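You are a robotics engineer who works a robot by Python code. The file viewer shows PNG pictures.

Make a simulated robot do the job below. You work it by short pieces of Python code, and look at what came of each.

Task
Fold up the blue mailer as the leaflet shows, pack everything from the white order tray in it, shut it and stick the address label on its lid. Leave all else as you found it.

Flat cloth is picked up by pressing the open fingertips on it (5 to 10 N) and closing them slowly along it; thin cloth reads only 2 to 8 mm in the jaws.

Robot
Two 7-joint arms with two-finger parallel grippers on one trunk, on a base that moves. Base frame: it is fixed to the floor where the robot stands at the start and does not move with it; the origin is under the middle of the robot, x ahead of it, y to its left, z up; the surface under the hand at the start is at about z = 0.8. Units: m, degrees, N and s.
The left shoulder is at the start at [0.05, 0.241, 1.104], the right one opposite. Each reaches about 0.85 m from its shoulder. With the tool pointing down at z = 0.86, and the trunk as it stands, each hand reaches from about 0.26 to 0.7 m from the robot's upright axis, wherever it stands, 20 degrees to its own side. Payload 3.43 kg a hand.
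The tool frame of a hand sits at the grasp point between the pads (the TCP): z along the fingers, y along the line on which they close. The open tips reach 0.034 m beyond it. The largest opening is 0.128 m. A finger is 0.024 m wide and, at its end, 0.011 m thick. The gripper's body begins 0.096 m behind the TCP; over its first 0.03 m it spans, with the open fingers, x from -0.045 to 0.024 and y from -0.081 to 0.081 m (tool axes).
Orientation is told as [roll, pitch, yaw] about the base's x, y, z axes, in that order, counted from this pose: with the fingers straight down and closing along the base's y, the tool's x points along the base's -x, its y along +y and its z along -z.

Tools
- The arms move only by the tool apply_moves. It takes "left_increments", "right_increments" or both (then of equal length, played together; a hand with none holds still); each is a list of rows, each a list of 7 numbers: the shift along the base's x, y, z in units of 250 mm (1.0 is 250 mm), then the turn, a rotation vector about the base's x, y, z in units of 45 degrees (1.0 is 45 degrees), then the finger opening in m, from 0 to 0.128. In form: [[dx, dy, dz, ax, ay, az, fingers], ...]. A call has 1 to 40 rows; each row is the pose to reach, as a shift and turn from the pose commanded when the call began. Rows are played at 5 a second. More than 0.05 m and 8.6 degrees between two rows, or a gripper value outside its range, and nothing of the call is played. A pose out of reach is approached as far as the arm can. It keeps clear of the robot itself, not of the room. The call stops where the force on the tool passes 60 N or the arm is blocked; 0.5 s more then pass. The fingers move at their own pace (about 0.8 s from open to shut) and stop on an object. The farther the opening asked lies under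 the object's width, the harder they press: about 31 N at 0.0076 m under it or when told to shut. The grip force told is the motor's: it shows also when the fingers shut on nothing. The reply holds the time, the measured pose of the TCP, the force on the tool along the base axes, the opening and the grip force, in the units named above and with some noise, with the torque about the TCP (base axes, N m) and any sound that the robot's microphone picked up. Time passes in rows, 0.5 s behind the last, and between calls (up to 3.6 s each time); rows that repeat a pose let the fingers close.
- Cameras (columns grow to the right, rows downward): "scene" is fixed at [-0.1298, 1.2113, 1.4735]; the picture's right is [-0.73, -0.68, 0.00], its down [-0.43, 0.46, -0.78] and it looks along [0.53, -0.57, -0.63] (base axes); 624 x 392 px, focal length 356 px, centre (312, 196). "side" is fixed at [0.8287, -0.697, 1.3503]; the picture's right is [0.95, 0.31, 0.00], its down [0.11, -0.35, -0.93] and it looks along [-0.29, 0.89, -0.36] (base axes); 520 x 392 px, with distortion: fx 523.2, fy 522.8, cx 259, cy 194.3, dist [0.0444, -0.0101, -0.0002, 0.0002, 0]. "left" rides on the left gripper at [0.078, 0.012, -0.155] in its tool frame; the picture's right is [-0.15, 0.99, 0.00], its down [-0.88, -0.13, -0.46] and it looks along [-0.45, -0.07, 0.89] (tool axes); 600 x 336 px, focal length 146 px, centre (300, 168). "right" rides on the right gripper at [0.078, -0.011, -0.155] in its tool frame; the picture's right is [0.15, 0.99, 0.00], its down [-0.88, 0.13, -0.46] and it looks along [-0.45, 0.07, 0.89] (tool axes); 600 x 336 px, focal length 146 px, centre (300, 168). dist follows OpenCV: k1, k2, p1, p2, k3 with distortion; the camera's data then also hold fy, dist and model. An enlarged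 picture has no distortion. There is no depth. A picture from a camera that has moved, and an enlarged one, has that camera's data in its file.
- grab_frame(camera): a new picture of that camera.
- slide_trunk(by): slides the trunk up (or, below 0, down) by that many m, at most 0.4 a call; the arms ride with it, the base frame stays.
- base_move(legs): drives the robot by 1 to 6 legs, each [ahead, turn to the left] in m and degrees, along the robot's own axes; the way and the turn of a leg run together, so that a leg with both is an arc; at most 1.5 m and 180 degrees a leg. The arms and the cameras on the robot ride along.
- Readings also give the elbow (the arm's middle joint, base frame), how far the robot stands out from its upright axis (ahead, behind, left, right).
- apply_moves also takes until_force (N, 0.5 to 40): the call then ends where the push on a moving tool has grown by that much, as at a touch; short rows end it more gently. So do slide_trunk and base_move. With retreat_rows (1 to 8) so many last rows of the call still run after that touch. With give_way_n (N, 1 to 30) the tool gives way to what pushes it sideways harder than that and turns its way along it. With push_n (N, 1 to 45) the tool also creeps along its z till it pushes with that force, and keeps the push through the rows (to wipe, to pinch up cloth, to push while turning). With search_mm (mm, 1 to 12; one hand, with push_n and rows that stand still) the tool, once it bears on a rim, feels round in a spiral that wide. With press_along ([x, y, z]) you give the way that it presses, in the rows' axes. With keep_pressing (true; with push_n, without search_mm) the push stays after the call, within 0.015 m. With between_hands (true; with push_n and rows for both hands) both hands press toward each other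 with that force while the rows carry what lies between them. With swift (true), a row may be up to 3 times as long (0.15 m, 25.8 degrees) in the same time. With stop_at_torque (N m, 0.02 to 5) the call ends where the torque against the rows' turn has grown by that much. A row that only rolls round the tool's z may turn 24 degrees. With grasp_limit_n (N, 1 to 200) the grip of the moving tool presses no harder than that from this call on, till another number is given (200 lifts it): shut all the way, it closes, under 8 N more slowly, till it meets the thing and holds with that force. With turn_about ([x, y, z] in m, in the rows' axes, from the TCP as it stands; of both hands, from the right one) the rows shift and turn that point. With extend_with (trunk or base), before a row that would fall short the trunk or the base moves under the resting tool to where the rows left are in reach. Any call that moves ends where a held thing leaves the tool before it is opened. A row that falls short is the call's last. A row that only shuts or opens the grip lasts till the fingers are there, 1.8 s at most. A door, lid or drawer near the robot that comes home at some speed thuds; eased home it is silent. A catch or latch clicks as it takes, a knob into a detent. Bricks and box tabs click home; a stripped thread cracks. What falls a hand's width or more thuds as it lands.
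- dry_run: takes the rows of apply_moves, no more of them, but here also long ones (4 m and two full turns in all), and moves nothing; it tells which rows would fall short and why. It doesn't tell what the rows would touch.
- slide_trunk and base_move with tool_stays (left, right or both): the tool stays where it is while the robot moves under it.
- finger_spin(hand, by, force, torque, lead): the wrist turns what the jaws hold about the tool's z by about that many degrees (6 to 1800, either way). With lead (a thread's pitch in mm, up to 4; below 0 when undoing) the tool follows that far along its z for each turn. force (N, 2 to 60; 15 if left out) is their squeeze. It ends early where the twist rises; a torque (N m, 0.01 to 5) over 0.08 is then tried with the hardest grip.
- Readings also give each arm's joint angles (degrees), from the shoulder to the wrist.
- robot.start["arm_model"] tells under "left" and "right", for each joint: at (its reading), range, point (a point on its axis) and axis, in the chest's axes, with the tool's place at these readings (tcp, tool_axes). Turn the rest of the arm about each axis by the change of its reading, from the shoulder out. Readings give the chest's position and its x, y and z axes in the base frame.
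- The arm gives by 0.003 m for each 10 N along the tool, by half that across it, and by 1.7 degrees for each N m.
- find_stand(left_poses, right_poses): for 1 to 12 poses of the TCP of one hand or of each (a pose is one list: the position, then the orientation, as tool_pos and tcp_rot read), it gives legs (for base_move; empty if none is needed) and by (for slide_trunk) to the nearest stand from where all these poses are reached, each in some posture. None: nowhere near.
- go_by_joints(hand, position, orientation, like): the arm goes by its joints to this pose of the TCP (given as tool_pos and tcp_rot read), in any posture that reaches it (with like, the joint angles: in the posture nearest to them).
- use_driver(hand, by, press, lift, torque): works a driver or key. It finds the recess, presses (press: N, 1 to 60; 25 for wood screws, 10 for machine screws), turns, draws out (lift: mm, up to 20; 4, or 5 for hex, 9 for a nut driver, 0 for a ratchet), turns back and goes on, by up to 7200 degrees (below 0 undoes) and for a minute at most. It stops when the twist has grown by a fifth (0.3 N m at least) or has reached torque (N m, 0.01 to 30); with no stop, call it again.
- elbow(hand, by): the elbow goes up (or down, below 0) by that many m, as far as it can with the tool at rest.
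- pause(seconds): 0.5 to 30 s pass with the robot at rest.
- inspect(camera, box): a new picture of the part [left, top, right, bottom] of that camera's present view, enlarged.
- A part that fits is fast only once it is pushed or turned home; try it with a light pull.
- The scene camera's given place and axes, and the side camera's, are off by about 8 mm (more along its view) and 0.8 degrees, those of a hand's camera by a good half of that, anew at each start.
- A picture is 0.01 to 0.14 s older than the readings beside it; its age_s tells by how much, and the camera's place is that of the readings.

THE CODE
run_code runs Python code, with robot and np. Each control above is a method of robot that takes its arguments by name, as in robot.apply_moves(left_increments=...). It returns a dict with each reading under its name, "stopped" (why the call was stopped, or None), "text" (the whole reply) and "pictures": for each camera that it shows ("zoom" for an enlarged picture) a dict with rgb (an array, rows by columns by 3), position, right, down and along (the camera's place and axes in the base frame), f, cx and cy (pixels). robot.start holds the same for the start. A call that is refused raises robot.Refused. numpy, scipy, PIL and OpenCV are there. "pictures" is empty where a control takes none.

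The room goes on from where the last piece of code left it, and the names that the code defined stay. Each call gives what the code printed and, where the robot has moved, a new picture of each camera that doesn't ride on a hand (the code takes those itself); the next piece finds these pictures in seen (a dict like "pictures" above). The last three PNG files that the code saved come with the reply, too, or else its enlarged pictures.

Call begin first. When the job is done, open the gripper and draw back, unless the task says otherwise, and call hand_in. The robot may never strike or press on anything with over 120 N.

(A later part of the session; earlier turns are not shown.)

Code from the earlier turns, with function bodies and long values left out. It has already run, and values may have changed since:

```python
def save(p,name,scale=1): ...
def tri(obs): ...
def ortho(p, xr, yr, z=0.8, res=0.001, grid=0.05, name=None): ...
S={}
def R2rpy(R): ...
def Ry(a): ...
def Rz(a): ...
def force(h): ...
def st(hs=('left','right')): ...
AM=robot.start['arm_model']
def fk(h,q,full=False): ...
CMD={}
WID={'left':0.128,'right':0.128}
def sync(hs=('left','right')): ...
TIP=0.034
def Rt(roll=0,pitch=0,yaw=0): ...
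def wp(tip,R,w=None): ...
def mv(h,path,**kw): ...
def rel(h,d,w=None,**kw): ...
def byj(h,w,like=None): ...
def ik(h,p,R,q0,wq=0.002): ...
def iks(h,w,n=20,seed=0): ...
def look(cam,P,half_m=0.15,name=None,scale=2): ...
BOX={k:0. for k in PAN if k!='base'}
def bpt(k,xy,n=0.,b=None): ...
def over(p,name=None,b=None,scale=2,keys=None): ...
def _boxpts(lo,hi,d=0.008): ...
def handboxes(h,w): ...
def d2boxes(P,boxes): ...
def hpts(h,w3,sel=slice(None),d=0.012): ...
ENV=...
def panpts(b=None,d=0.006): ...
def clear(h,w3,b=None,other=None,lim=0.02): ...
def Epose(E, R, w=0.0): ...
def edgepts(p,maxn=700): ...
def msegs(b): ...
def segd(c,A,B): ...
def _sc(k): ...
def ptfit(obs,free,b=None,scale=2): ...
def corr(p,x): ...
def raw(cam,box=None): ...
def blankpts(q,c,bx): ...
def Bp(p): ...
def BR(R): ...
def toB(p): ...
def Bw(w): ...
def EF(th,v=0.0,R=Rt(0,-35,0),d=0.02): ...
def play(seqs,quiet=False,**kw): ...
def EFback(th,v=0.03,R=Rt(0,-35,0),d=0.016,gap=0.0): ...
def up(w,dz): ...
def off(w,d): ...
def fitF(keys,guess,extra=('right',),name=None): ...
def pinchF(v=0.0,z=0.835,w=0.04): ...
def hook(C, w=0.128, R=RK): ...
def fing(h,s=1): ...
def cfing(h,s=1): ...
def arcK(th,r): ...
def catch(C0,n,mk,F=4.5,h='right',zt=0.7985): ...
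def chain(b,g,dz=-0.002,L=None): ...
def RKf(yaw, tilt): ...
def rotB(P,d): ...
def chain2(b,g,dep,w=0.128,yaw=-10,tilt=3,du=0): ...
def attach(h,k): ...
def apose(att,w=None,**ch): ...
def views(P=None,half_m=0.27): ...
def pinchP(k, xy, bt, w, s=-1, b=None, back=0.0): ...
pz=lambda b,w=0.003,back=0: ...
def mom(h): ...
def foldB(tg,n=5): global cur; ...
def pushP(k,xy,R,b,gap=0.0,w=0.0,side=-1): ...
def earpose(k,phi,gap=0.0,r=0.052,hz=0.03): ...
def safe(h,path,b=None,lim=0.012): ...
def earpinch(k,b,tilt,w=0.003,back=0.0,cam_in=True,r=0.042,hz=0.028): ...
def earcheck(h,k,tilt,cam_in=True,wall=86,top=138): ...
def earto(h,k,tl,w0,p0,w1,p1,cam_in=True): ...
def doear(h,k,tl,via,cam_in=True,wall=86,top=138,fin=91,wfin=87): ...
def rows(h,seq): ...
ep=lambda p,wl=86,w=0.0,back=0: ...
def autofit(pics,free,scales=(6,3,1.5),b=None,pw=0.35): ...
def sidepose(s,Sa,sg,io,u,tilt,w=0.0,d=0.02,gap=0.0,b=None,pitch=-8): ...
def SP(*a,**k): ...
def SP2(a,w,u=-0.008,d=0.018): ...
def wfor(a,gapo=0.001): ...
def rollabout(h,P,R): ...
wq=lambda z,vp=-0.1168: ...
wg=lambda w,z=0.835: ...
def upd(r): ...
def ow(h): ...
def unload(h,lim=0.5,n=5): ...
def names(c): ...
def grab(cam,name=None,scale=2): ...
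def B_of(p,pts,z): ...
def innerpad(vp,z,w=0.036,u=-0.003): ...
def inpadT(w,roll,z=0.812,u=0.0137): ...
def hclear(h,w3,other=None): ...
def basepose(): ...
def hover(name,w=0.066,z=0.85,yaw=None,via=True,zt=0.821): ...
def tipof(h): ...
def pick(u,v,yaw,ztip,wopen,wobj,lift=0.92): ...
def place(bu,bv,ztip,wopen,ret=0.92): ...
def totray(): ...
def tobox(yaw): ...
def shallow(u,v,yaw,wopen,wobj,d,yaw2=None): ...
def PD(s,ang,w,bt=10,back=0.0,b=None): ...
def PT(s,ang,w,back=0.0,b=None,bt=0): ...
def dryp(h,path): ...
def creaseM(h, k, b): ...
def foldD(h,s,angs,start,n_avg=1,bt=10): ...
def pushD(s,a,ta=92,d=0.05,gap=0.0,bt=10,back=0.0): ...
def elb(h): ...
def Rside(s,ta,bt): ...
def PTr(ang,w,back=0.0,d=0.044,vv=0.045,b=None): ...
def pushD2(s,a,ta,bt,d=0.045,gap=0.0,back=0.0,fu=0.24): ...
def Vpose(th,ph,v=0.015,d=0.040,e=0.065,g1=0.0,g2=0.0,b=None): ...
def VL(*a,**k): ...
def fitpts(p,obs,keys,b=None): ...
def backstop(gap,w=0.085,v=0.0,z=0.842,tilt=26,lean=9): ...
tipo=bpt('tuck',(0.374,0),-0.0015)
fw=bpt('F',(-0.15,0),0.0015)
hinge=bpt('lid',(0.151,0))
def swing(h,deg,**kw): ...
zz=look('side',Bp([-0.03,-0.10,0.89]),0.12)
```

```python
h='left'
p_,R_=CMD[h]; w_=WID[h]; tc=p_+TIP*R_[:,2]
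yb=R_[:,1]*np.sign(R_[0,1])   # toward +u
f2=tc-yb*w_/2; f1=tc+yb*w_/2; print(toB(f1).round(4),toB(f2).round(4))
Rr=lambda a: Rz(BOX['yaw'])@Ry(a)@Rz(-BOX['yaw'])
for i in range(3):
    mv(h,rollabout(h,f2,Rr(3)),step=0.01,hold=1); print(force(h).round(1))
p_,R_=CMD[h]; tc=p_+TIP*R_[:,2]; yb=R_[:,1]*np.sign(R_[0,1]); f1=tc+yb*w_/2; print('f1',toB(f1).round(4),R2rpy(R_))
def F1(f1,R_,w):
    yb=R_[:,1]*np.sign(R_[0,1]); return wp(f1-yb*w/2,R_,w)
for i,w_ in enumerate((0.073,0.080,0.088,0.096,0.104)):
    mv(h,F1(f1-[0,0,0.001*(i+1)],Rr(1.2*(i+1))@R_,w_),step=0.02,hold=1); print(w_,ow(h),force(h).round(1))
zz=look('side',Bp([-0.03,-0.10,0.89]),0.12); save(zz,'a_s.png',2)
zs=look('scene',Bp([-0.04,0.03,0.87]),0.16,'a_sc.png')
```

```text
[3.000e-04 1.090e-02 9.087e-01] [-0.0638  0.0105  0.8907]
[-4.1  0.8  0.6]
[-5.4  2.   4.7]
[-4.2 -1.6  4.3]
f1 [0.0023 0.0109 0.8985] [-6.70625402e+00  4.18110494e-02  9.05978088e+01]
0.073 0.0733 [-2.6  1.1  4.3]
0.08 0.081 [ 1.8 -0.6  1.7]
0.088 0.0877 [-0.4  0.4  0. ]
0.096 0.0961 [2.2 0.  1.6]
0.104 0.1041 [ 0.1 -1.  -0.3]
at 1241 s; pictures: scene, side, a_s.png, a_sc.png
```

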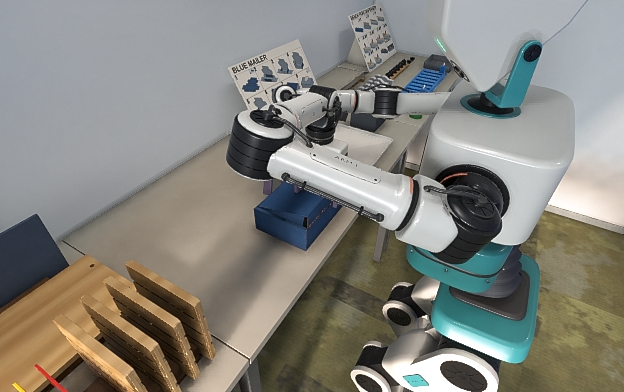

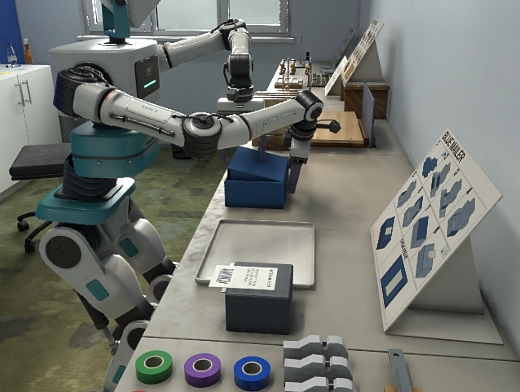

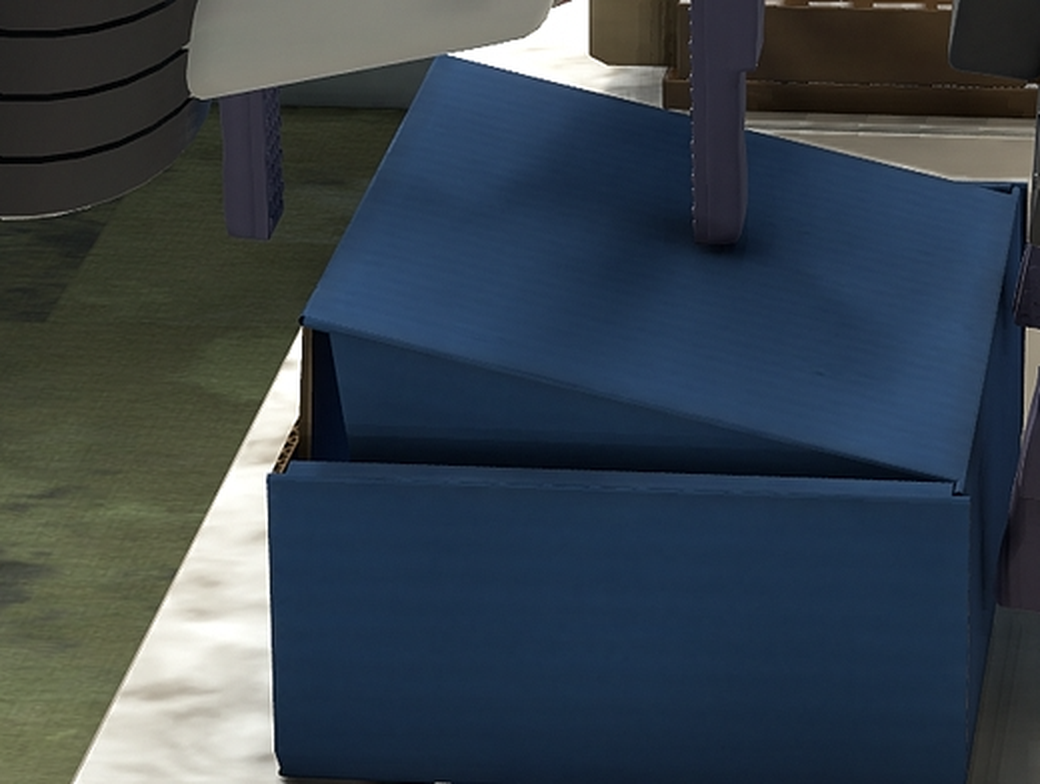

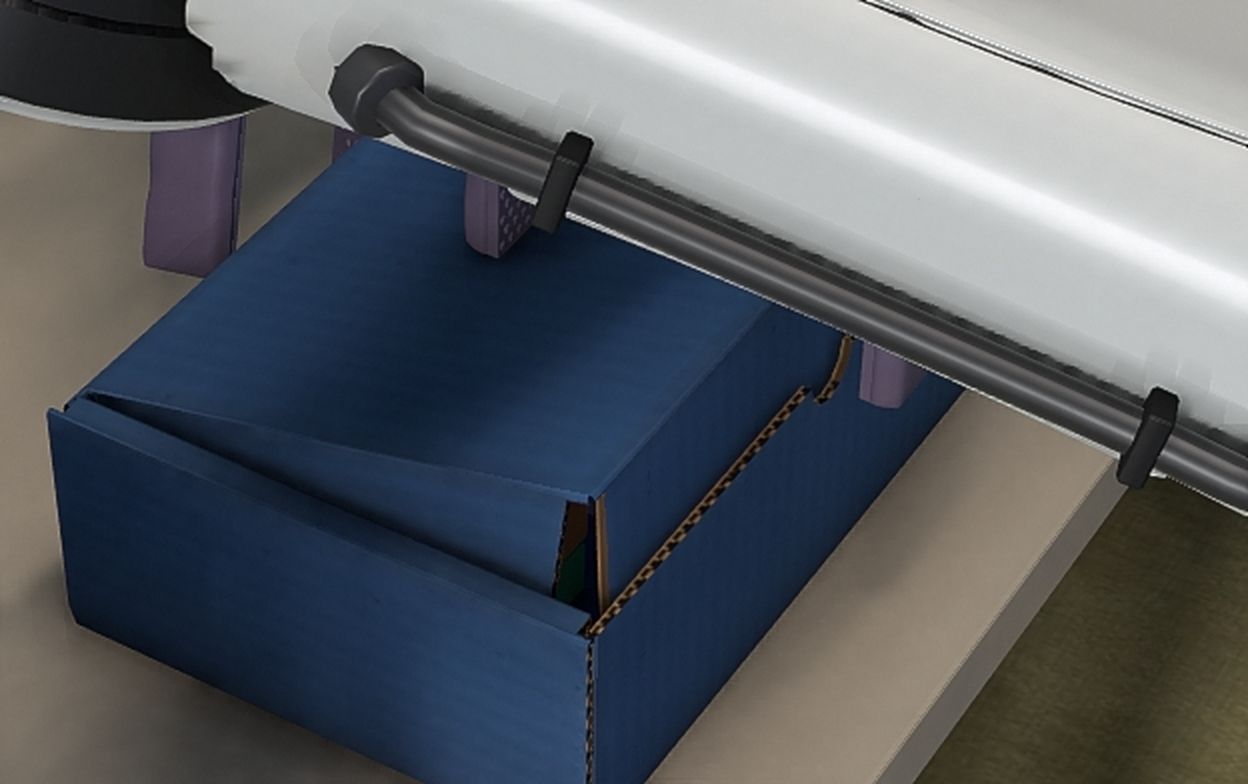

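```python
for i in range(12):
    r=rel(h,[-0.0002,0,-0.0022],hold=1); f_=force(h); print(toB(tipof(h)).round(4),f_.round(1))
    if f_[2]>12: break
zz=look('side',Bp([-0.0,-0.10,0.87]),0.13); save(zz,'a_s.png',2)
zs=look('scene',Bp([-0.02,0.03,0.87]),0.18,'a_sc.png')
```

```text
[-0.0495  0.0099  0.8913] [-0.1  0.2  3. ]
[-0.0503  0.0107  0.889 ] [-0.4  1.1  2.6]
[-0.0498  0.0095  0.8861] [-0.4  0.3  2.5]
[-0.051   0.0113  0.8857] [-0.7  0.8  2.9]
[-0.0514  0.01    0.8825] [ 0.1 -0.4  2.2]
[-0.0514  0.0089  0.8805] [-0.6 -0.1  4.7]
[-0.0516  0.0112  0.8785] [-2.1 -0.2  2.9]
[-0.0524  0.0111  0.875 ] [-1.1 -0.9  2.9]
[-0.0509  0.0107  0.8735] [ 0.9 -1.1  2. ]
[-0.0514  0.0113  0.873 ] [ 0.1 -0.5  5.8]
[-0.0513  0.0113  0.8725] [-0.1 -0.7  8.8]
[-0.0514  0.0111  0.8718] [-2.3 -0.1 13.1]
at 1248 s; pictures: scene, side, a_s.png, a_sc.png
```

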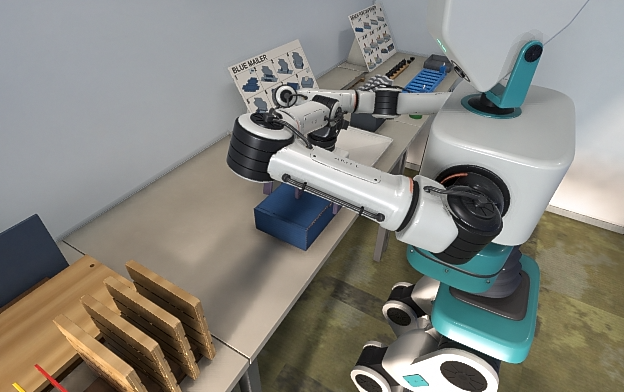

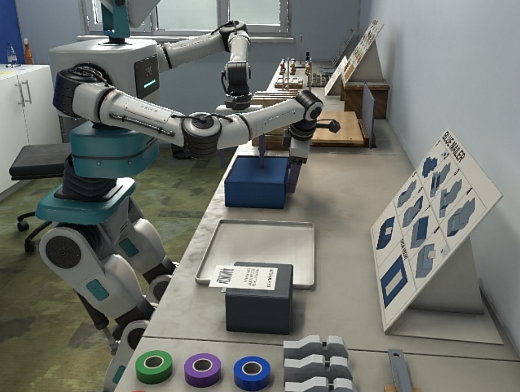

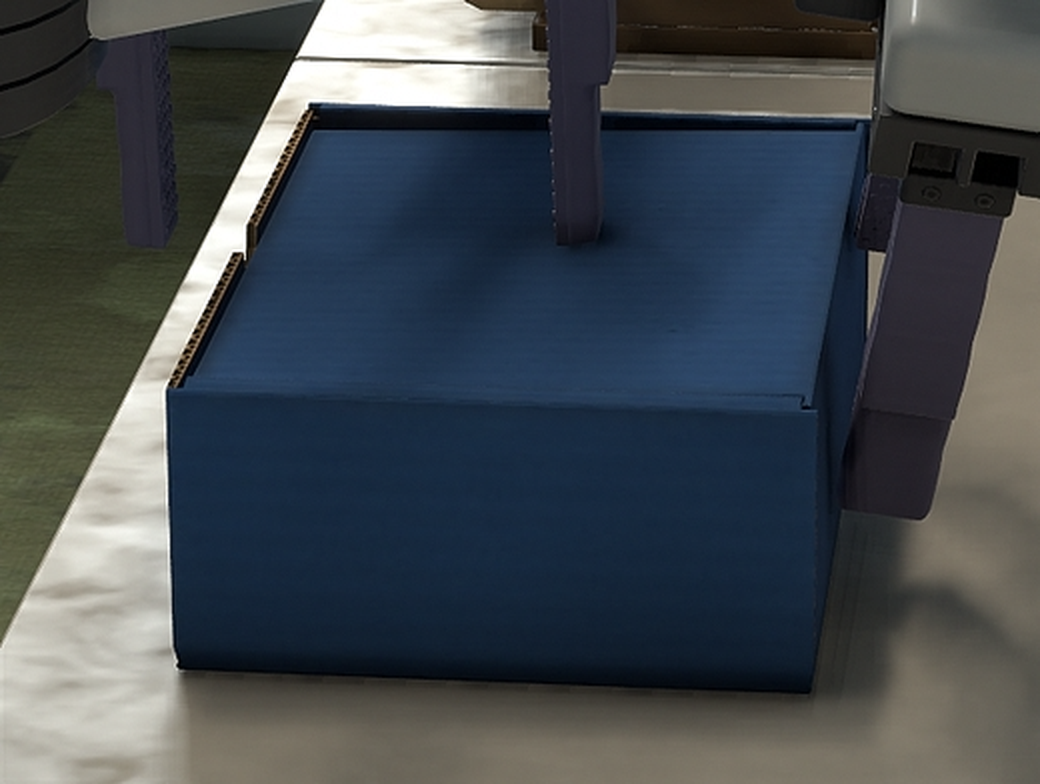

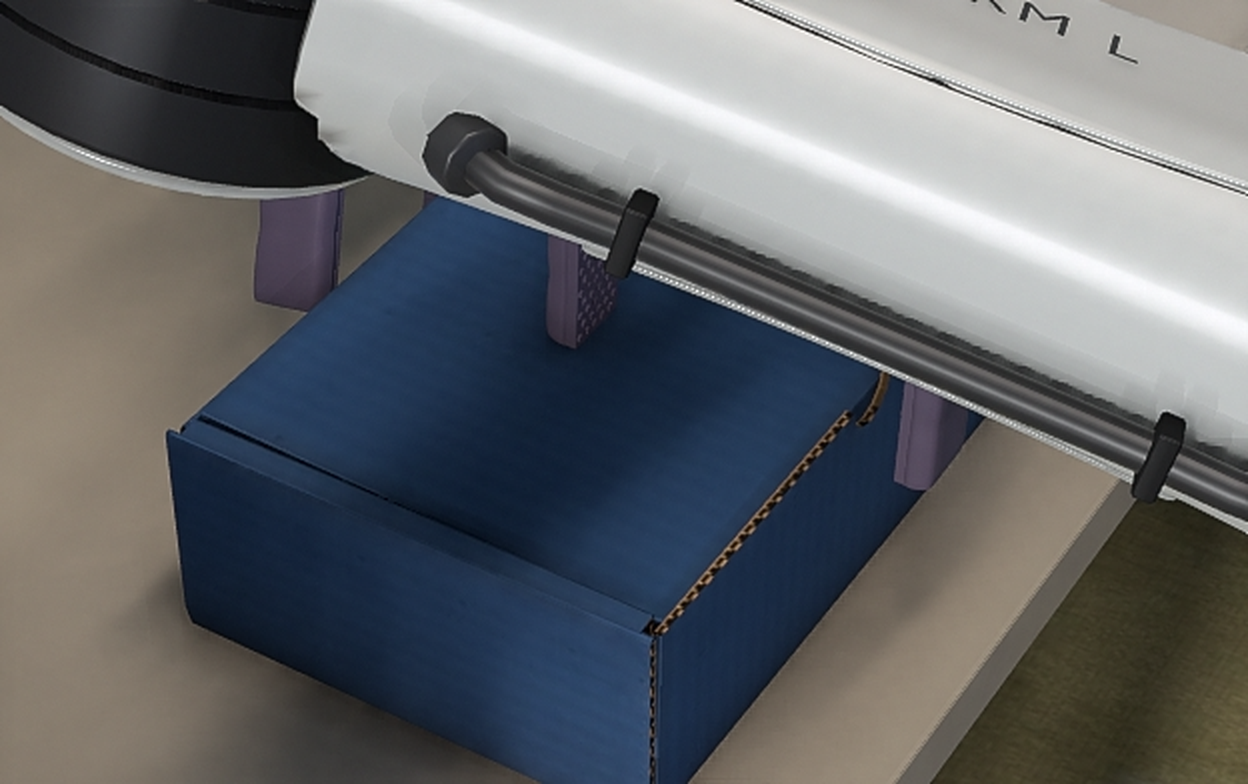

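```python
rel('left',[0,0,0.02],step=0.003); rel('left',[0,0,0.05])
rel('right',[0.015,0,0],step=0.005)
p_,R_=CMD['right']
pr=[(p_+[0,-0.03,0.08],R_,None),wp([0.10,-0.36,0.97],Rt(10,5,-150),0.085),wp([0.02,-0.38,0.98],Rt(0,10,-90),0.11)]
safe('right',pr,dict(BOX,lid=90,tuck=90)); mv('right',pr,ang=6); print(elb('right'))
mv('left',wp([-0.13,0.13,1.02],Rt(0,0,100),0.0)); print(elb('left'))
upd(robot.pause(seconds=3))
BOX.update(lid=91,tuck=90,u=0.011)
zz=look('side',Bp([-0.0,-0.10,0.87]),0.13); save(zz,'a_s.png',2)
zr=look('right',Bp([0,0,0.87]),0.2,'a_r.png')
```

```text
min clearance {}
[-0.175 -0.637  1.148]
[-0.295  0.368  1.199]
at 1262 s; pictures: scene, side, a_s.png, a_r.png
```

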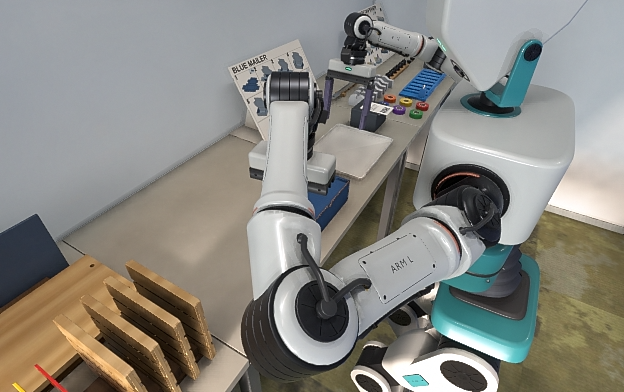

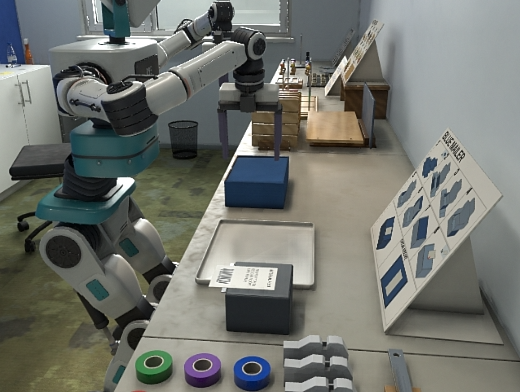

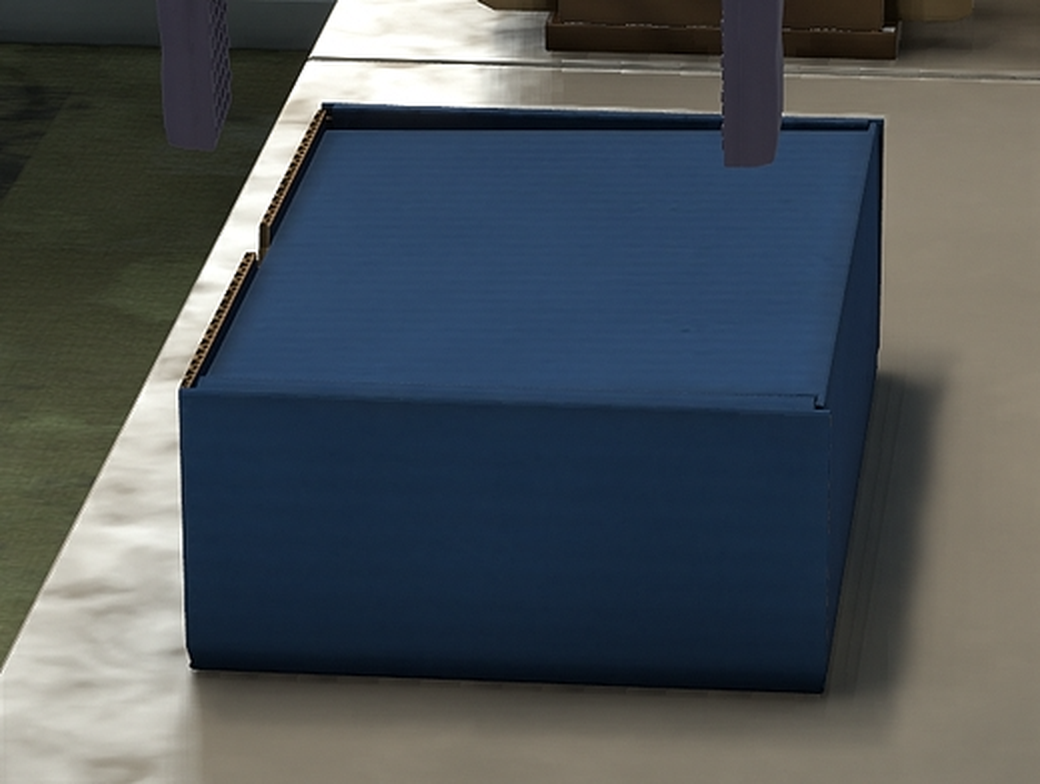

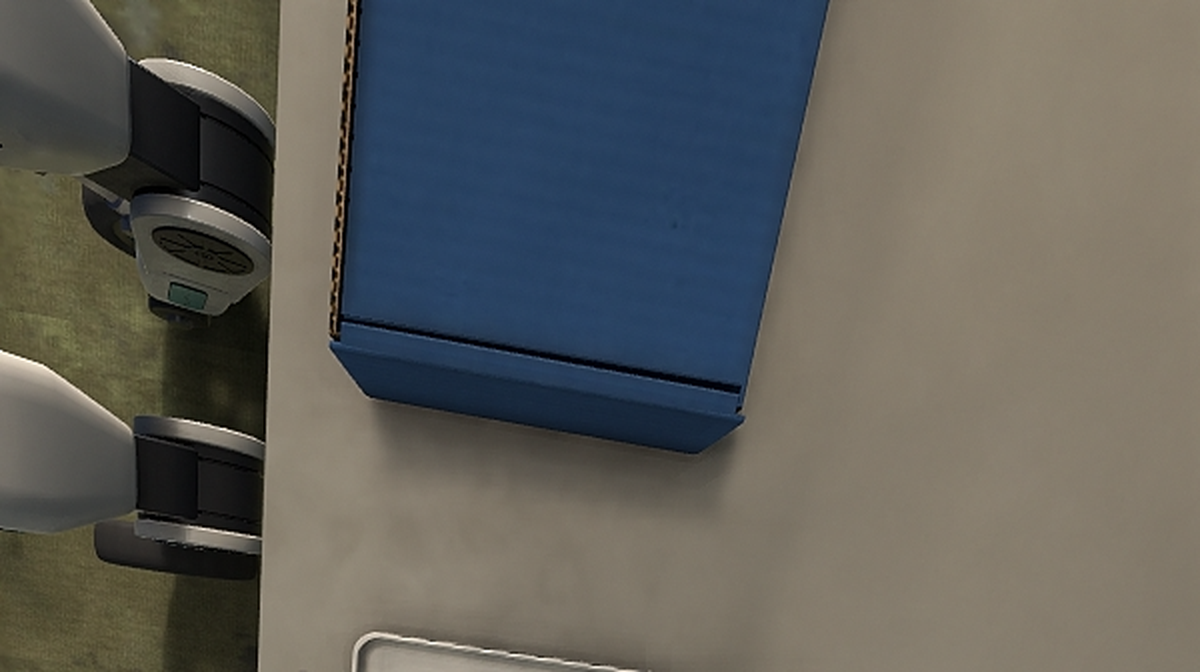

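```python
BOX.update(lid=91.7,tuck=89)
mv('right',wp(Bp([0.045,-0.02,0.95]),Rt(0,0,0),0.125),ang=7,hold=2)
zb=look('right',Bp([0,0,0.87]),0.22)
o=ortho(zb,(-0.09,0.11),(-0.28,0.0),0.8755,0.00025,grid=0.02,name='h.png')
pr=[wp([0.04,-0.45,0.98],Rt(0,0,-60),0.125),wp([0.04,-0.84,0.97],Rt(0,0,-90),0.125)]
safe('right',pr); mv('right',pr,ang=7,hold=2); print(elb('right'))
zL1=look('right',[0.05,-0.76,0.885],0.2,'l1.png')
zS=look('side',[0.05,-0.76,0.885],0.1,'l2.png')
```

```text
min clearance {}
Traceback (most recent call last):
  File "code175", line 7, in <module>
    safe('right',pr); mv('right',pr,ang=7,hold=2); print(elb('right'))
                      ~~^^^^^^^^^^^^^^^^^^^^^^^^^
  File "code8", line 61, in mv
    def mv(h,path,**kw): return go(**{h:path},**kw)
                                ~~^^^^^^^^^^^^^^^^^
  File "code13", line 12, in go
    if not ok: raise Short(t)
               ^^^^^^^^^^^^^^
Short: right hand would fall short: row 28, 29, 30 (row 28: the arm is stretched; short by 0.009 m and 1.0 degrees; the last pose is in reach with the trunk moved by 0.05 m; with extend_with the robot looks for a place from which the rows are in reach)
at 1266 s; pictures: scene, side, h.png
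```

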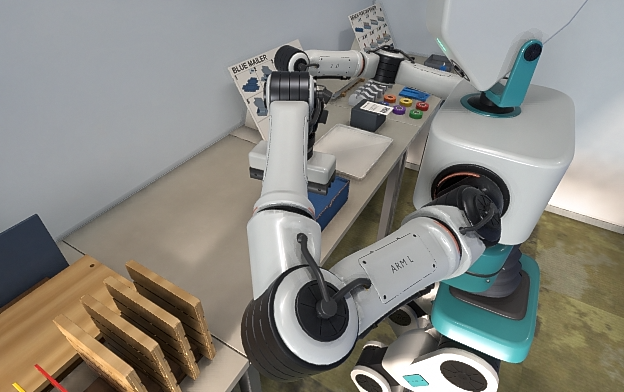

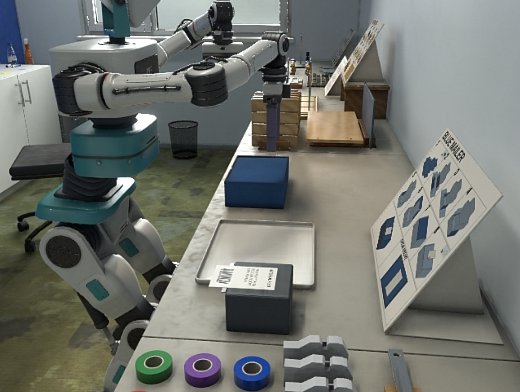

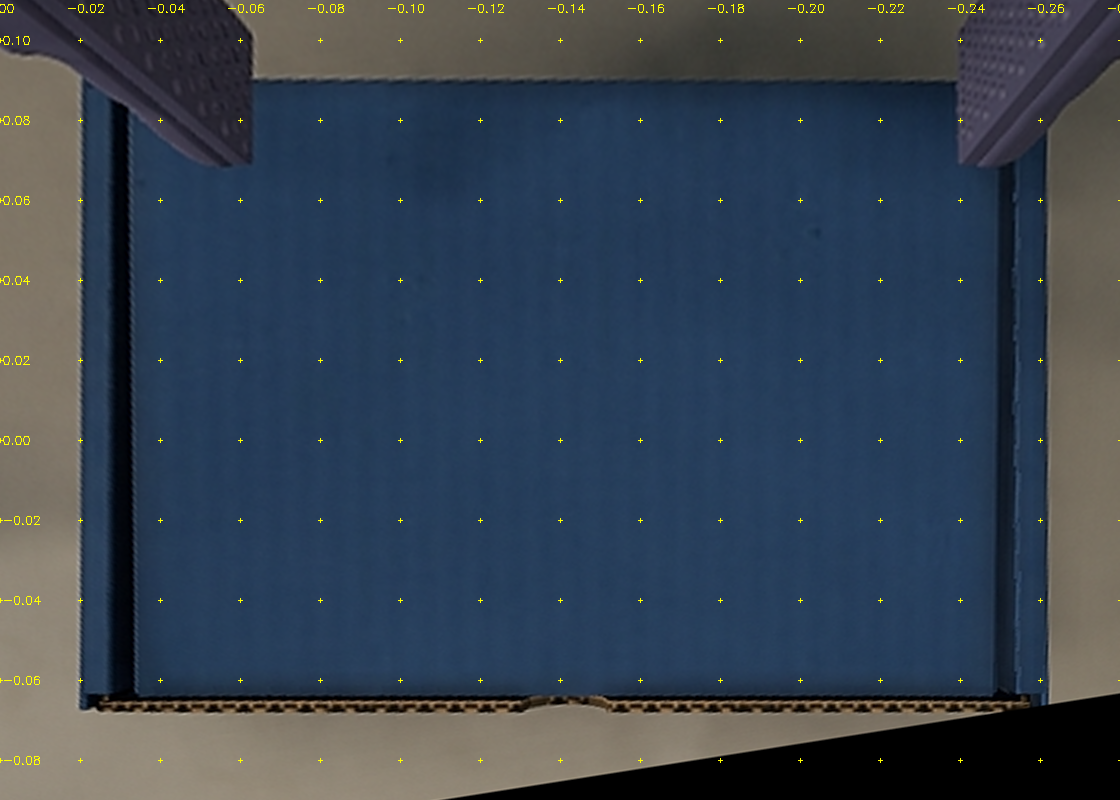

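```python
BOX.update(u=0.011,v=-0.1411,yaw=0.0)
pr=[wp([0.02,-0.45,0.98],Rt(0,0,-60),0.125),wp([0.03,-0.80,0.96],Rt(0,-8,-90),0.125)]
safe('right',pr); mv('right',pr,ang=7,hold=2); print(elb('right'))
zL1=look('right',[0.05,-0.76,0.885],0.2,'l1.png')
zS=look('side',[0.05,-0.76,0.885],0.1,'l2.png')
zC=look('scene',[0.05,-0.76,0.875],0.13,'l3.png')
```

```text
min clearance {}
[-0.251 -0.684  1.161]
at 1272 s; pictures: scene, side, l1.png, l2.png, l3.png
```

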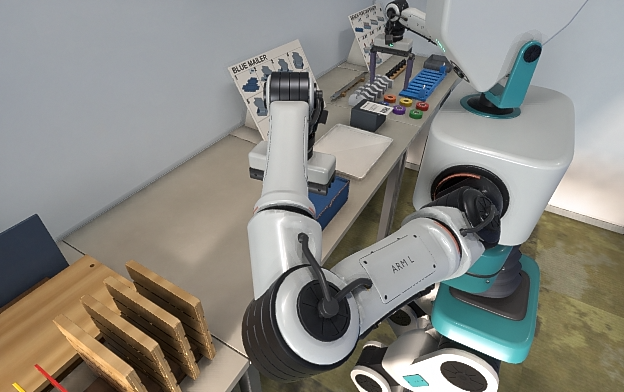

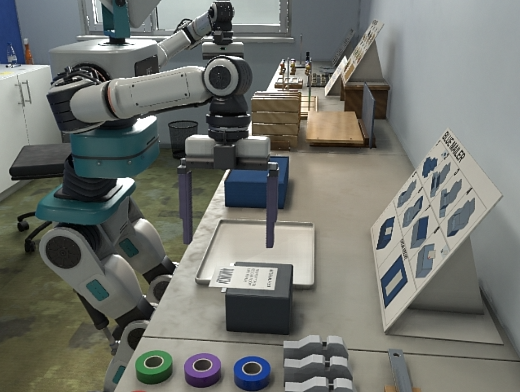

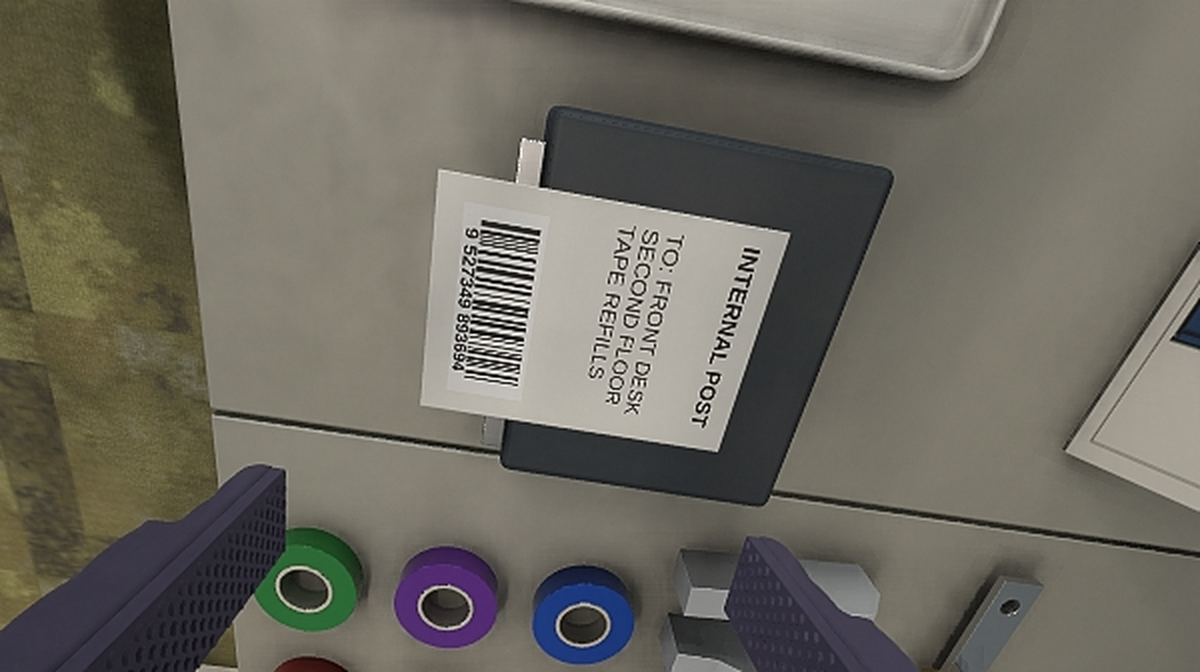

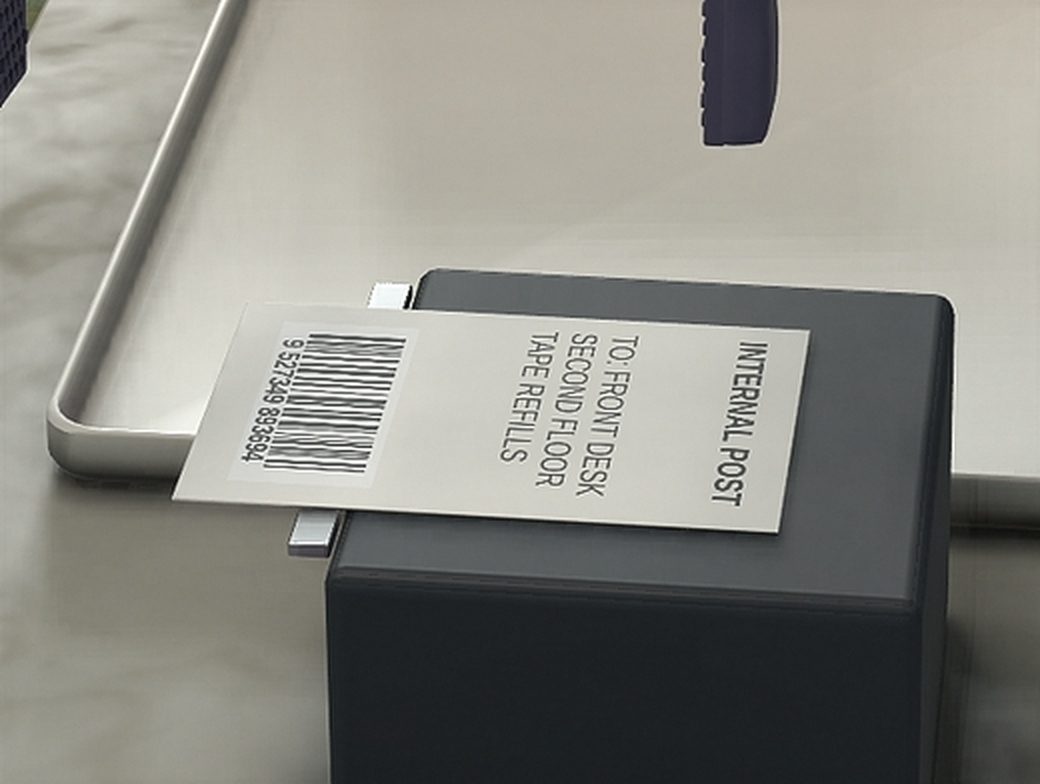

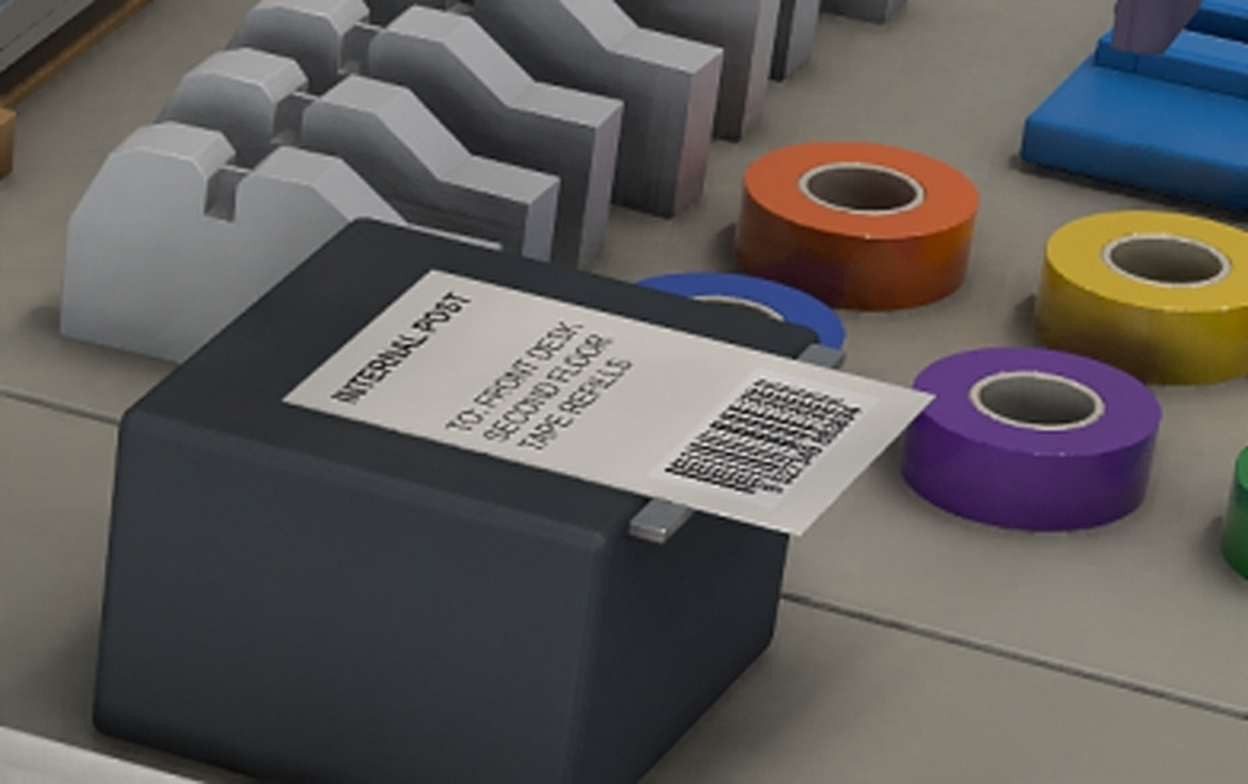

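```python
def t3(*obs):
    return tri([(p,x/2,y/2) for p,(x,y) in obs])
LC={}
LC['FL']=t3((zL1,(439,169)),(zS,(246,302)),(zC,(801,535)))
LC['FR']=t3((zL1,(420,405)),(zS,(172,498)),(zC,(936,397)))
LC['BL']=t3((zL1,(790,233)),(zS,(810,331)),(zC,(283,400)))
LC['BR']=t3((zL1,(719,452)),(zS,(778,533)),(zC,(433,269)))
LC['barL']=t3((zL1,(521,138)),(zS,(376,283)),(zC,(662,531)))
LC['barR']=t3((zL1,(482,443)),(zS,(289,545)),(zC,(846,352)))
for k,v in LC.items(): print(k,v)
```

```text
FL (array([-0.0081042 , -0.71876509,  0.87633024]), [0.002339079108118436, 0.003328913848147155, 0.0037410564790849887])
FR (array([-0.00875925, -0.79376377,  0.87684298]), [0.0020752250919049905, 0.0031520809833272406, 0.003635316990537242])
BL (array([ 0.1052818 , -0.71920084,  0.87689085]), [0.00262298558932962, 0.0024016330570200456, 0.0037662680594127006])
BR (array([ 0.10467097, -0.79446841,  0.87759364]), [0.0018686676850114096, 0.0023798587693715204, 0.0034857436186126883])
barL (array([ 0.01629232, -0.70693148,  0.87564388]), [0.002568240252272067, 0.0029996712414715266, 0.004026786035230759])
barR (array([ 0.01537674, -0.80551137,  0.87602477]), [0.0016792853404387486, 0.002934120351831214, 0.0033485974674809607])
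at 1272 s; pictures: none, as the robot has not moved
```

```python
r=upd(robot.base_move(legs=[[-0.13,0]])); sync(); print(r['stopped'],basepose())
ENV['disp']=((0.022,-0.815,0.8),(0.135,-0.695,0.877)); ENV['bar']=((0.015,-0.806,0.872),(0.024,-0.706,0.877)); ENV.pop('label',None)
def Rlab(sg,pitch=0,yaw=0):
    # tool z along +u, y vertical; sg=+1 camera to the left
    R_=np.column_stack([[0,sg,0],[0,0,sg],[1,0,0]]).astype(float)
    return Rz(yaw)@Ry(pitch)@R_
for sg in (1,-1):
    R_=Rlab(sg); print(sg,np.linalg.det(R_))
    pth=[wp([-0.08,-0.72,0.98],Rt(0,0,-90 if sg>0 else -90),0.03)]
    if sg>0: pth+=[wp([-0.06,-0.74,0.95],Rlab(sg,45),0.03)]
    else: pth+=[wp([-0.07,-0.72,0.98],Rt(0,0,-180),0.03),wp([-0.06,-0.74,0.95],Rlab(sg,45),0.03)]
    pth+=[wp([-0.04,-0.7565,0.877],R_,0.03),wp([0.01,-0.7565,0.877],R_,0.03),wp([-0.04,-0.7565,0.92],R_,0.0),wp([-0.04,-0.45,0.93],R_,0.0),wp([-0.028,-0.16,0.92],Rlab(sg,10),0.0),wp([-0.028,-0.16,0.886],Rlab(sg,10),0.0),wp([-0.07,-0.16,0.893],Rlab(sg,10),0.0)]
    print(dryp('right',pth)); safe('right',pth)
    if sg>0: PA=pth
    else: PB=pth
```

```text
None (np.float64(-0.5586685283055125), np.float64(-0.16485525615203447), -0.09999999999999964)
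1 1.0
('right hand would fall short: row 9, 12, 13, 14, 15, 16, 17, 18, 19, 20 (row 9: joint 1, 2, 7 at its end (1 is at the shoulder); short by 0.039 m and 1.0 degrees; another posture of the arm reaches the last pose; with extend_with the robot looks for a place from which the rows are in reach)', 20)
min clearance {'table': 12, 'disp': 12, 'bar': 11, 'F.f': 4, 'lid.f': 3, 'tuck.f': 7}
-1 1.0
('right hand would fall short: row 16, 19, 20, 21, 22, 23, 24, 25, 26, 27 (row 16: joint 1, 2, 3 at its end (1 is at the shoulder); short by 0.029 m and 0.0 degrees; another posture of the arm reaches the last pose; with extend_with the robot looks for a place from which the rows are in reach)', 27)
min clearance {'table': 12, 'disp': 12, 'bar': 11, 'F.f': 4, 'lid.f': 3, 'tuck.f': 7}
at 1273 s; pictures: scene, side
```

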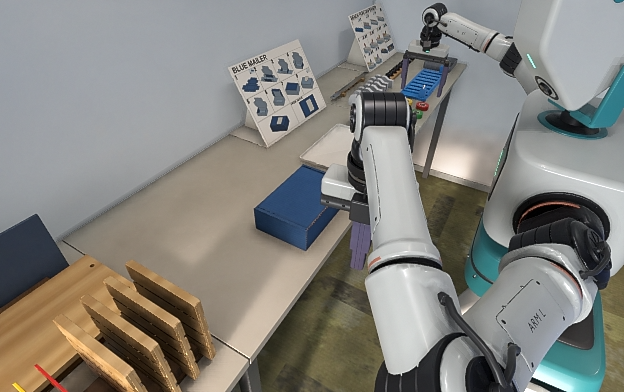

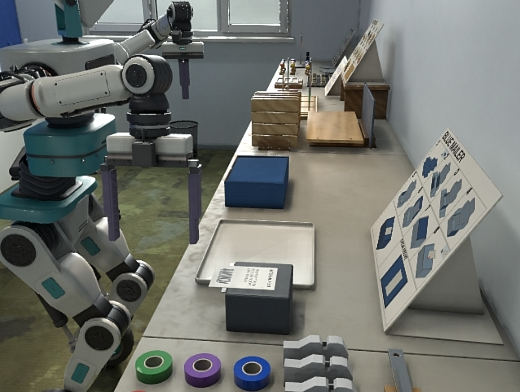

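```python
print(AM['right']['range'],S['right_joint angles'])
import io,contextlib
def best(h,w,n=14):
    with contextlib.redirect_stdout(io.StringIO()): out=iks(h,w,n)
    return out[:4]
for dz in (0.0,0.12):
  for sg in (1,-1):
    for nm,w_ in (('pick',wp([0.01,-0.7565,0.877+dz],Rlab(sg))),('place',wp([-0.028,-0.16,0.886+dz],Rlab(sg,10)))):
        print('trunk down',dz,'sg',sg,nm)
        for mg,q,e in best('right',w_): print('   %.0f'%mg,q.round().astype(int).tolist(),(e-[0,0,dz]).round(2))
```

```text
[[-66.0, 170.0], [-23.0, 147.0], [-147.0, 147.0], [2.0, 144.0], [-164.0, 164.0], [-115.0, 115.0], [-172.0, 172.0]] [103.0, 68.4, -89.6, 57.0, -100.7, 101.4, -103.0]
trunk down 0.0 sg 1 pick
   64 [30, 83, -74, 77, -98, -44, -82] [-0.47 -0.71  1.08]
   60 [6, 81, -44, 77, -104, -40, -81] [-0.49 -0.71  1.07]
   58 [44, 83, -89, 77, -96, -46, -82] [-0.47 -0.71  1.09]
   50 [50, 83, -97, 77, 85, 47, 98] [-0.47 -0.71  1.09]
trunk down 0.0 sg 1 place
   5 [36, 14, -79, 111, -40, -89, 167] [-0.33 -0.46  0.89]
   2 [65, 12, -106, 111, 162, 103, 13] [-0.23 -0.45  0.99]
   2 [-13, -21, -34, 111, -65, -37, 127] [-0.56 -0.28  0.85]
   2 [62, 13, -104, 111, -21, -102, -170] [-0.24 -0.45  0.98]
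trunk down 0.0 sg -1 pick
   64 [32, 83, -76, 77, -98, -44, 98] [-0.47 -0.71  1.08]
   58 [-8, 42, 23, 77, -44, 26, -5] [-0.52 -0.61  0.9 ]
   42 [12, 19, 51, 77, -94, 54, 11] [-0.44 -0.52  0.85]
   38 [61, 83, -109, 77, -93, -48, 98] [-0.46 -0.71  1.1 ]
trunk down 0.0 sg -1 place
   27 [36, 14, -79, 111, -41, -88, -13] [-0.33 -0.46  0.88]
   2 [97, -8, -136, 111, -162, 103, -127] [-0.2  -0.34  1.15]
   2 [-13, -21, -34, 111, -65, -37, -53] [-0.56 -0.28  0.85]
   2 [65, 12, -107, 111, 162, 103, -167] [-0.23 -0.45  1.  ]
trunk down 0.12 sg 1 pick
   50 [34, 97, -66, 92, -95, -32, -81] [-0.51 -0.71  1.03]
   49 [31, 98, -63, 92, -94, -32, -81] [-0.51 -0.71  1.03]
   40 [26, 17, 59, 92, 63, -70, 30] [-0.37 -0.51  0.75]
   37 [85, 97, -110, 92, 78, 26, 101] [-0.53 -0.71  1.  ]
trunk down 0.12 sg 1 place
   13 [114, -1, -124, 122, -151, 101, 45] [-0.22 -0.38  1.13]
   11 [55, 11, -78, 122, -23, -104, 161] [-0.26 -0.44  0.84]
   2 [3, -21, -43, 122, 126, 63, -67] [-0.48 -0.28  0.73]
   2 [61, 12, -83, 122, 162, 106, -13] [-0.24 -0.45  0.86]
trunk down 0.12 sg -1 pick
   52 [-7, 44, 35, 92, -84, 31, 40] [-0.52 -0.62  0.79]
   52 [4, 34, 42, 92, -96, 44, 40] [-0.48 -0.59  0.76]
   49 [29, 98, -62, 92, -94, -33, 99] [-0.51 -0.71  1.04]
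   37 [30, 14, 62, 92, -121, 74, 28] [-0.35 -0.5   0.76]
trunk down 0.12 sg -1 place
   17 [119, -4, -127, 122, -147, 98, -130] [-0.23 -0.36  1.15]
   14 [16, -9, -50, 122, -48, -77, -55] [-0.41 -0.34  0.72]
   13 [49, 10, -73, 122, -27, -102, -24] [-0.27 -0.43  0.81]
   2 [102, 6, -115, 122, -162, 106, -149] [-0.2  -0.41  1.06]
at 1273 s; pictures: none, as the robot has not moved
```

```python
h='right'
mv(h,wp([-0.15,-0.74,1.02],Rt(0,0,-100),0.03))
wt=wp([-0.09,-0.7565,1.0],Rlab(-1),0.03)
q1,ep,er=ik(h,wt[0],wt[1],[32,83,-76,77,-98,-44,98]); print(q1.round(),ep,er)
q0=np.array(S['right_joint angles']); print(q0)
for t_ in np.linspace(0,1,9):
    p_,R_,pts,_=fk(h,q0+(q1-q0)*t_,True); print(round(t_,2),(p_+TIP*R_[:,2]).round(2),pts[3].round(2),clear(h,(p_,R_,0.03),lim=0.08))
```

```text
[ 34. 112. -81. 104. -94. -48. 101.] 4.663451371668192e-06 0.0012277504258442116
[109.2  76.  -83.8  71.8 -93.8 114.9 -84.5]
0.0 [-0.15 -0.74  1.02] [-0.42 -0.7   1.16] {}
0.12 [-0.1  -0.76  0.96] [-0.44 -0.7   1.14] {}
0.25 [-0.06 -0.78  0.92] [-0.46 -0.71  1.13] {'bar': 79}
0.38 [-0.04 -0.79  0.9 ] [-0.49 -0.71  1.13] {'disp': 59, 'bar': 53}
0.5 [-0.03 -0.8   0.89] [-0.51 -0.71  1.13] {'disp': 44, 'bar': 38}
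0.62 [-0.03 -0.8   0.9 ] [-0.53 -0.71  1.15] {'disp': 52, 'bar': 46}
0.75 [-0.04 -0.79  0.92] [-0.55 -0.71  1.16] {'disp': 75, 'bar': 68}
0.88 [-0.06 -0.78  0.96] [-0.56 -0.7   1.19] {}
1.0 [-0.09 -0.76  1.  ] [-0.56 -0.7   1.21] {}
at 1274 s; pictures: scene, side
```

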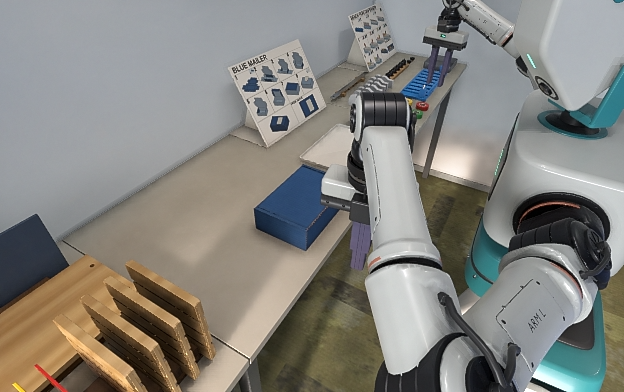

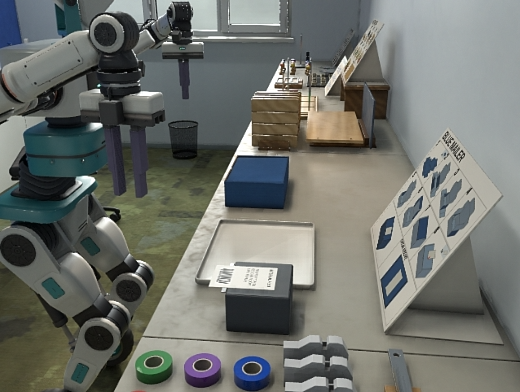

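```python
qs=[]
for t_ in np.linspace(0,1,7)[1:]:
    q=q0+(q1-q0)*t_; b_=np.sin(np.pi*t_); q=q+np.array([0,28,0,22,0,0,0])*b_
    p_,R_,pts,_=fk(h,q,True); print(round(t_,2),q.round(),(p_+TIP*R_[:,2]).round(2),pts[3].round(2),pts[5].round(2),clear(h,(p_,R_,0.03),lim=0.1)); qs.append(q)
```

```text
0.17 [ 97.  96. -83.  88. -94.  88. -54.] [-0.17 -0.79  0.94] [-0.52 -0.71  1.13] [-0.24 -0.77  1.2 ] {}
0.33 [ 84. 112. -83. 102. -94.  61. -23.] [-0.19 -0.82  0.92] [-0.61 -0.7   1.14] [-0.32 -0.77  1.15] {}
0.5 [ 71. 122. -82. 110. -94.  34.   8.] [-0.18 -0.82  0.94] [-0.65 -0.67  1.18] [-0.36 -0.76  1.13] {}
0.67 [ 59. 125. -82. 113. -94.   7.  39.] [-0.15 -0.81  0.97] [-0.64 -0.67  1.21] [-0.38 -0.75  1.1 ] {}
0.83 [ 46. 120. -81. 110. -94. -20.  70.] [-0.11 -0.78  0.99] [-0.61 -0.68  1.23] [-0.37 -0.75  1.06] {}
1.0 [ 34. 112. -81. 104. -94. -48. 101.] [-0.09 -0.76  1.  ] [-0.56 -0.7   1.21] [-0.36 -0.76  1.  ] {}
at 1274 s; pictures: none, as the robot has not moved
```

```python
for q in qs:
    p_,R_=fk(h,q); r=byj(h,(p_,R_),like=q); print(np.round(S['right_joint angles']).astype(int).tolist(),tipof(h).round(2),elb(h))
R_=Rlab(-1)
pth=[wp([-0.06,-0.7565,0.90],R_,0.03),wp([-0.04,-0.7565,0.877],R_,0.03),wp([0.01,-0.7565,0.877],R_,0.03),wp([-0.04,-0.7565,0.92],R_,0.0),wp([-0.04,-0.45,0.93],R_,0.0),wp([-0.028,-0.16,0.92],Rlab(-1,10),0.0),wp([-0.028,-0.16,0.886],Rlab(-1,10),0.0),wp([-0.07,-0.16,0.893],Rlab(-1,10),0.0)]
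print(dryp('right',pth))
```

```text
[100, 96, -86, 88, -94, 88, -54] [-0.17 -0.79  0.94] [-0.523 -0.711  1.131]
[97, 112, -91, 102, -98, 66, -23] [-0.19 -0.82  0.92] [-0.607 -0.698  1.12 ]
[100, 122, -96, 110, -102, 49, 5] [-0.18 -0.82  0.94] [-0.649 -0.675  1.103]
[105, 125, -102, 112, -101, 33, 29] [-0.15 -0.81  0.97] [-0.664 -0.667  1.083]
[93, 121, -105, 110, -53, 5, 13] [-0.11 -0.78  0.99] [-0.653 -0.68   1.12 ]
[33, 112, -80, 104, -94, -48, 101] [-0.09 -0.76  1.  ] [-0.56  -0.695  1.218]
('every row is in reach', 15)
at 1286 s; pictures: scene, side
```

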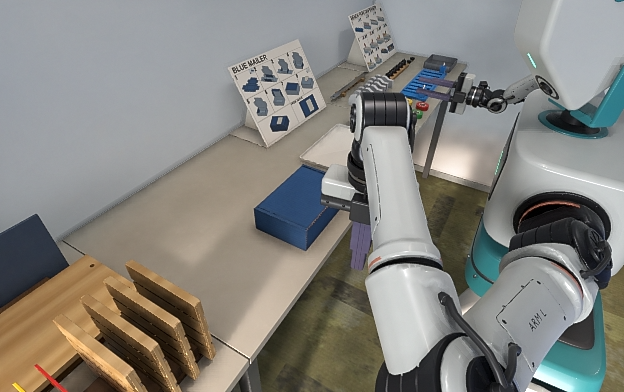

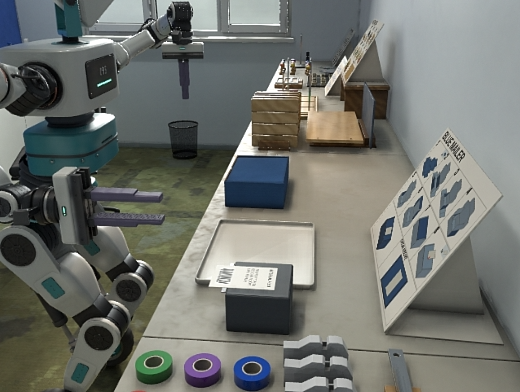

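```python
mv(h,pth[:1]); mv(h,wp([-0.022,-0.7565,0.877],R_,0.024),step=0.012,hold=2); print(elb(h)); st(('right',))
zR=look('right',[0.0,-0.7565,0.877],0.10,'l1.png')
zS=look('side',[0.02,-0.76,0.877],0.09,'l2.png')
zC=look('scene',[0.02,-0.76,0.875],0.13,'l3.png')
```

```text
[-0.488 -0.707  1.099]
right tcp [-0.0569 -0.7557  0.8773] tip [-0.0229 -0.7558  0.8773] rpy [-90.   -0.2  89.8] F [-0.7  0.5  0.6] M [ 0.01 -0.   -0.01] w 0.0234 g 0.2 q [32, 87, -81, 82, -94, -49, 96]
at 1289 s; pictures: scene, side, l1.png, l2.png, l3.png
```

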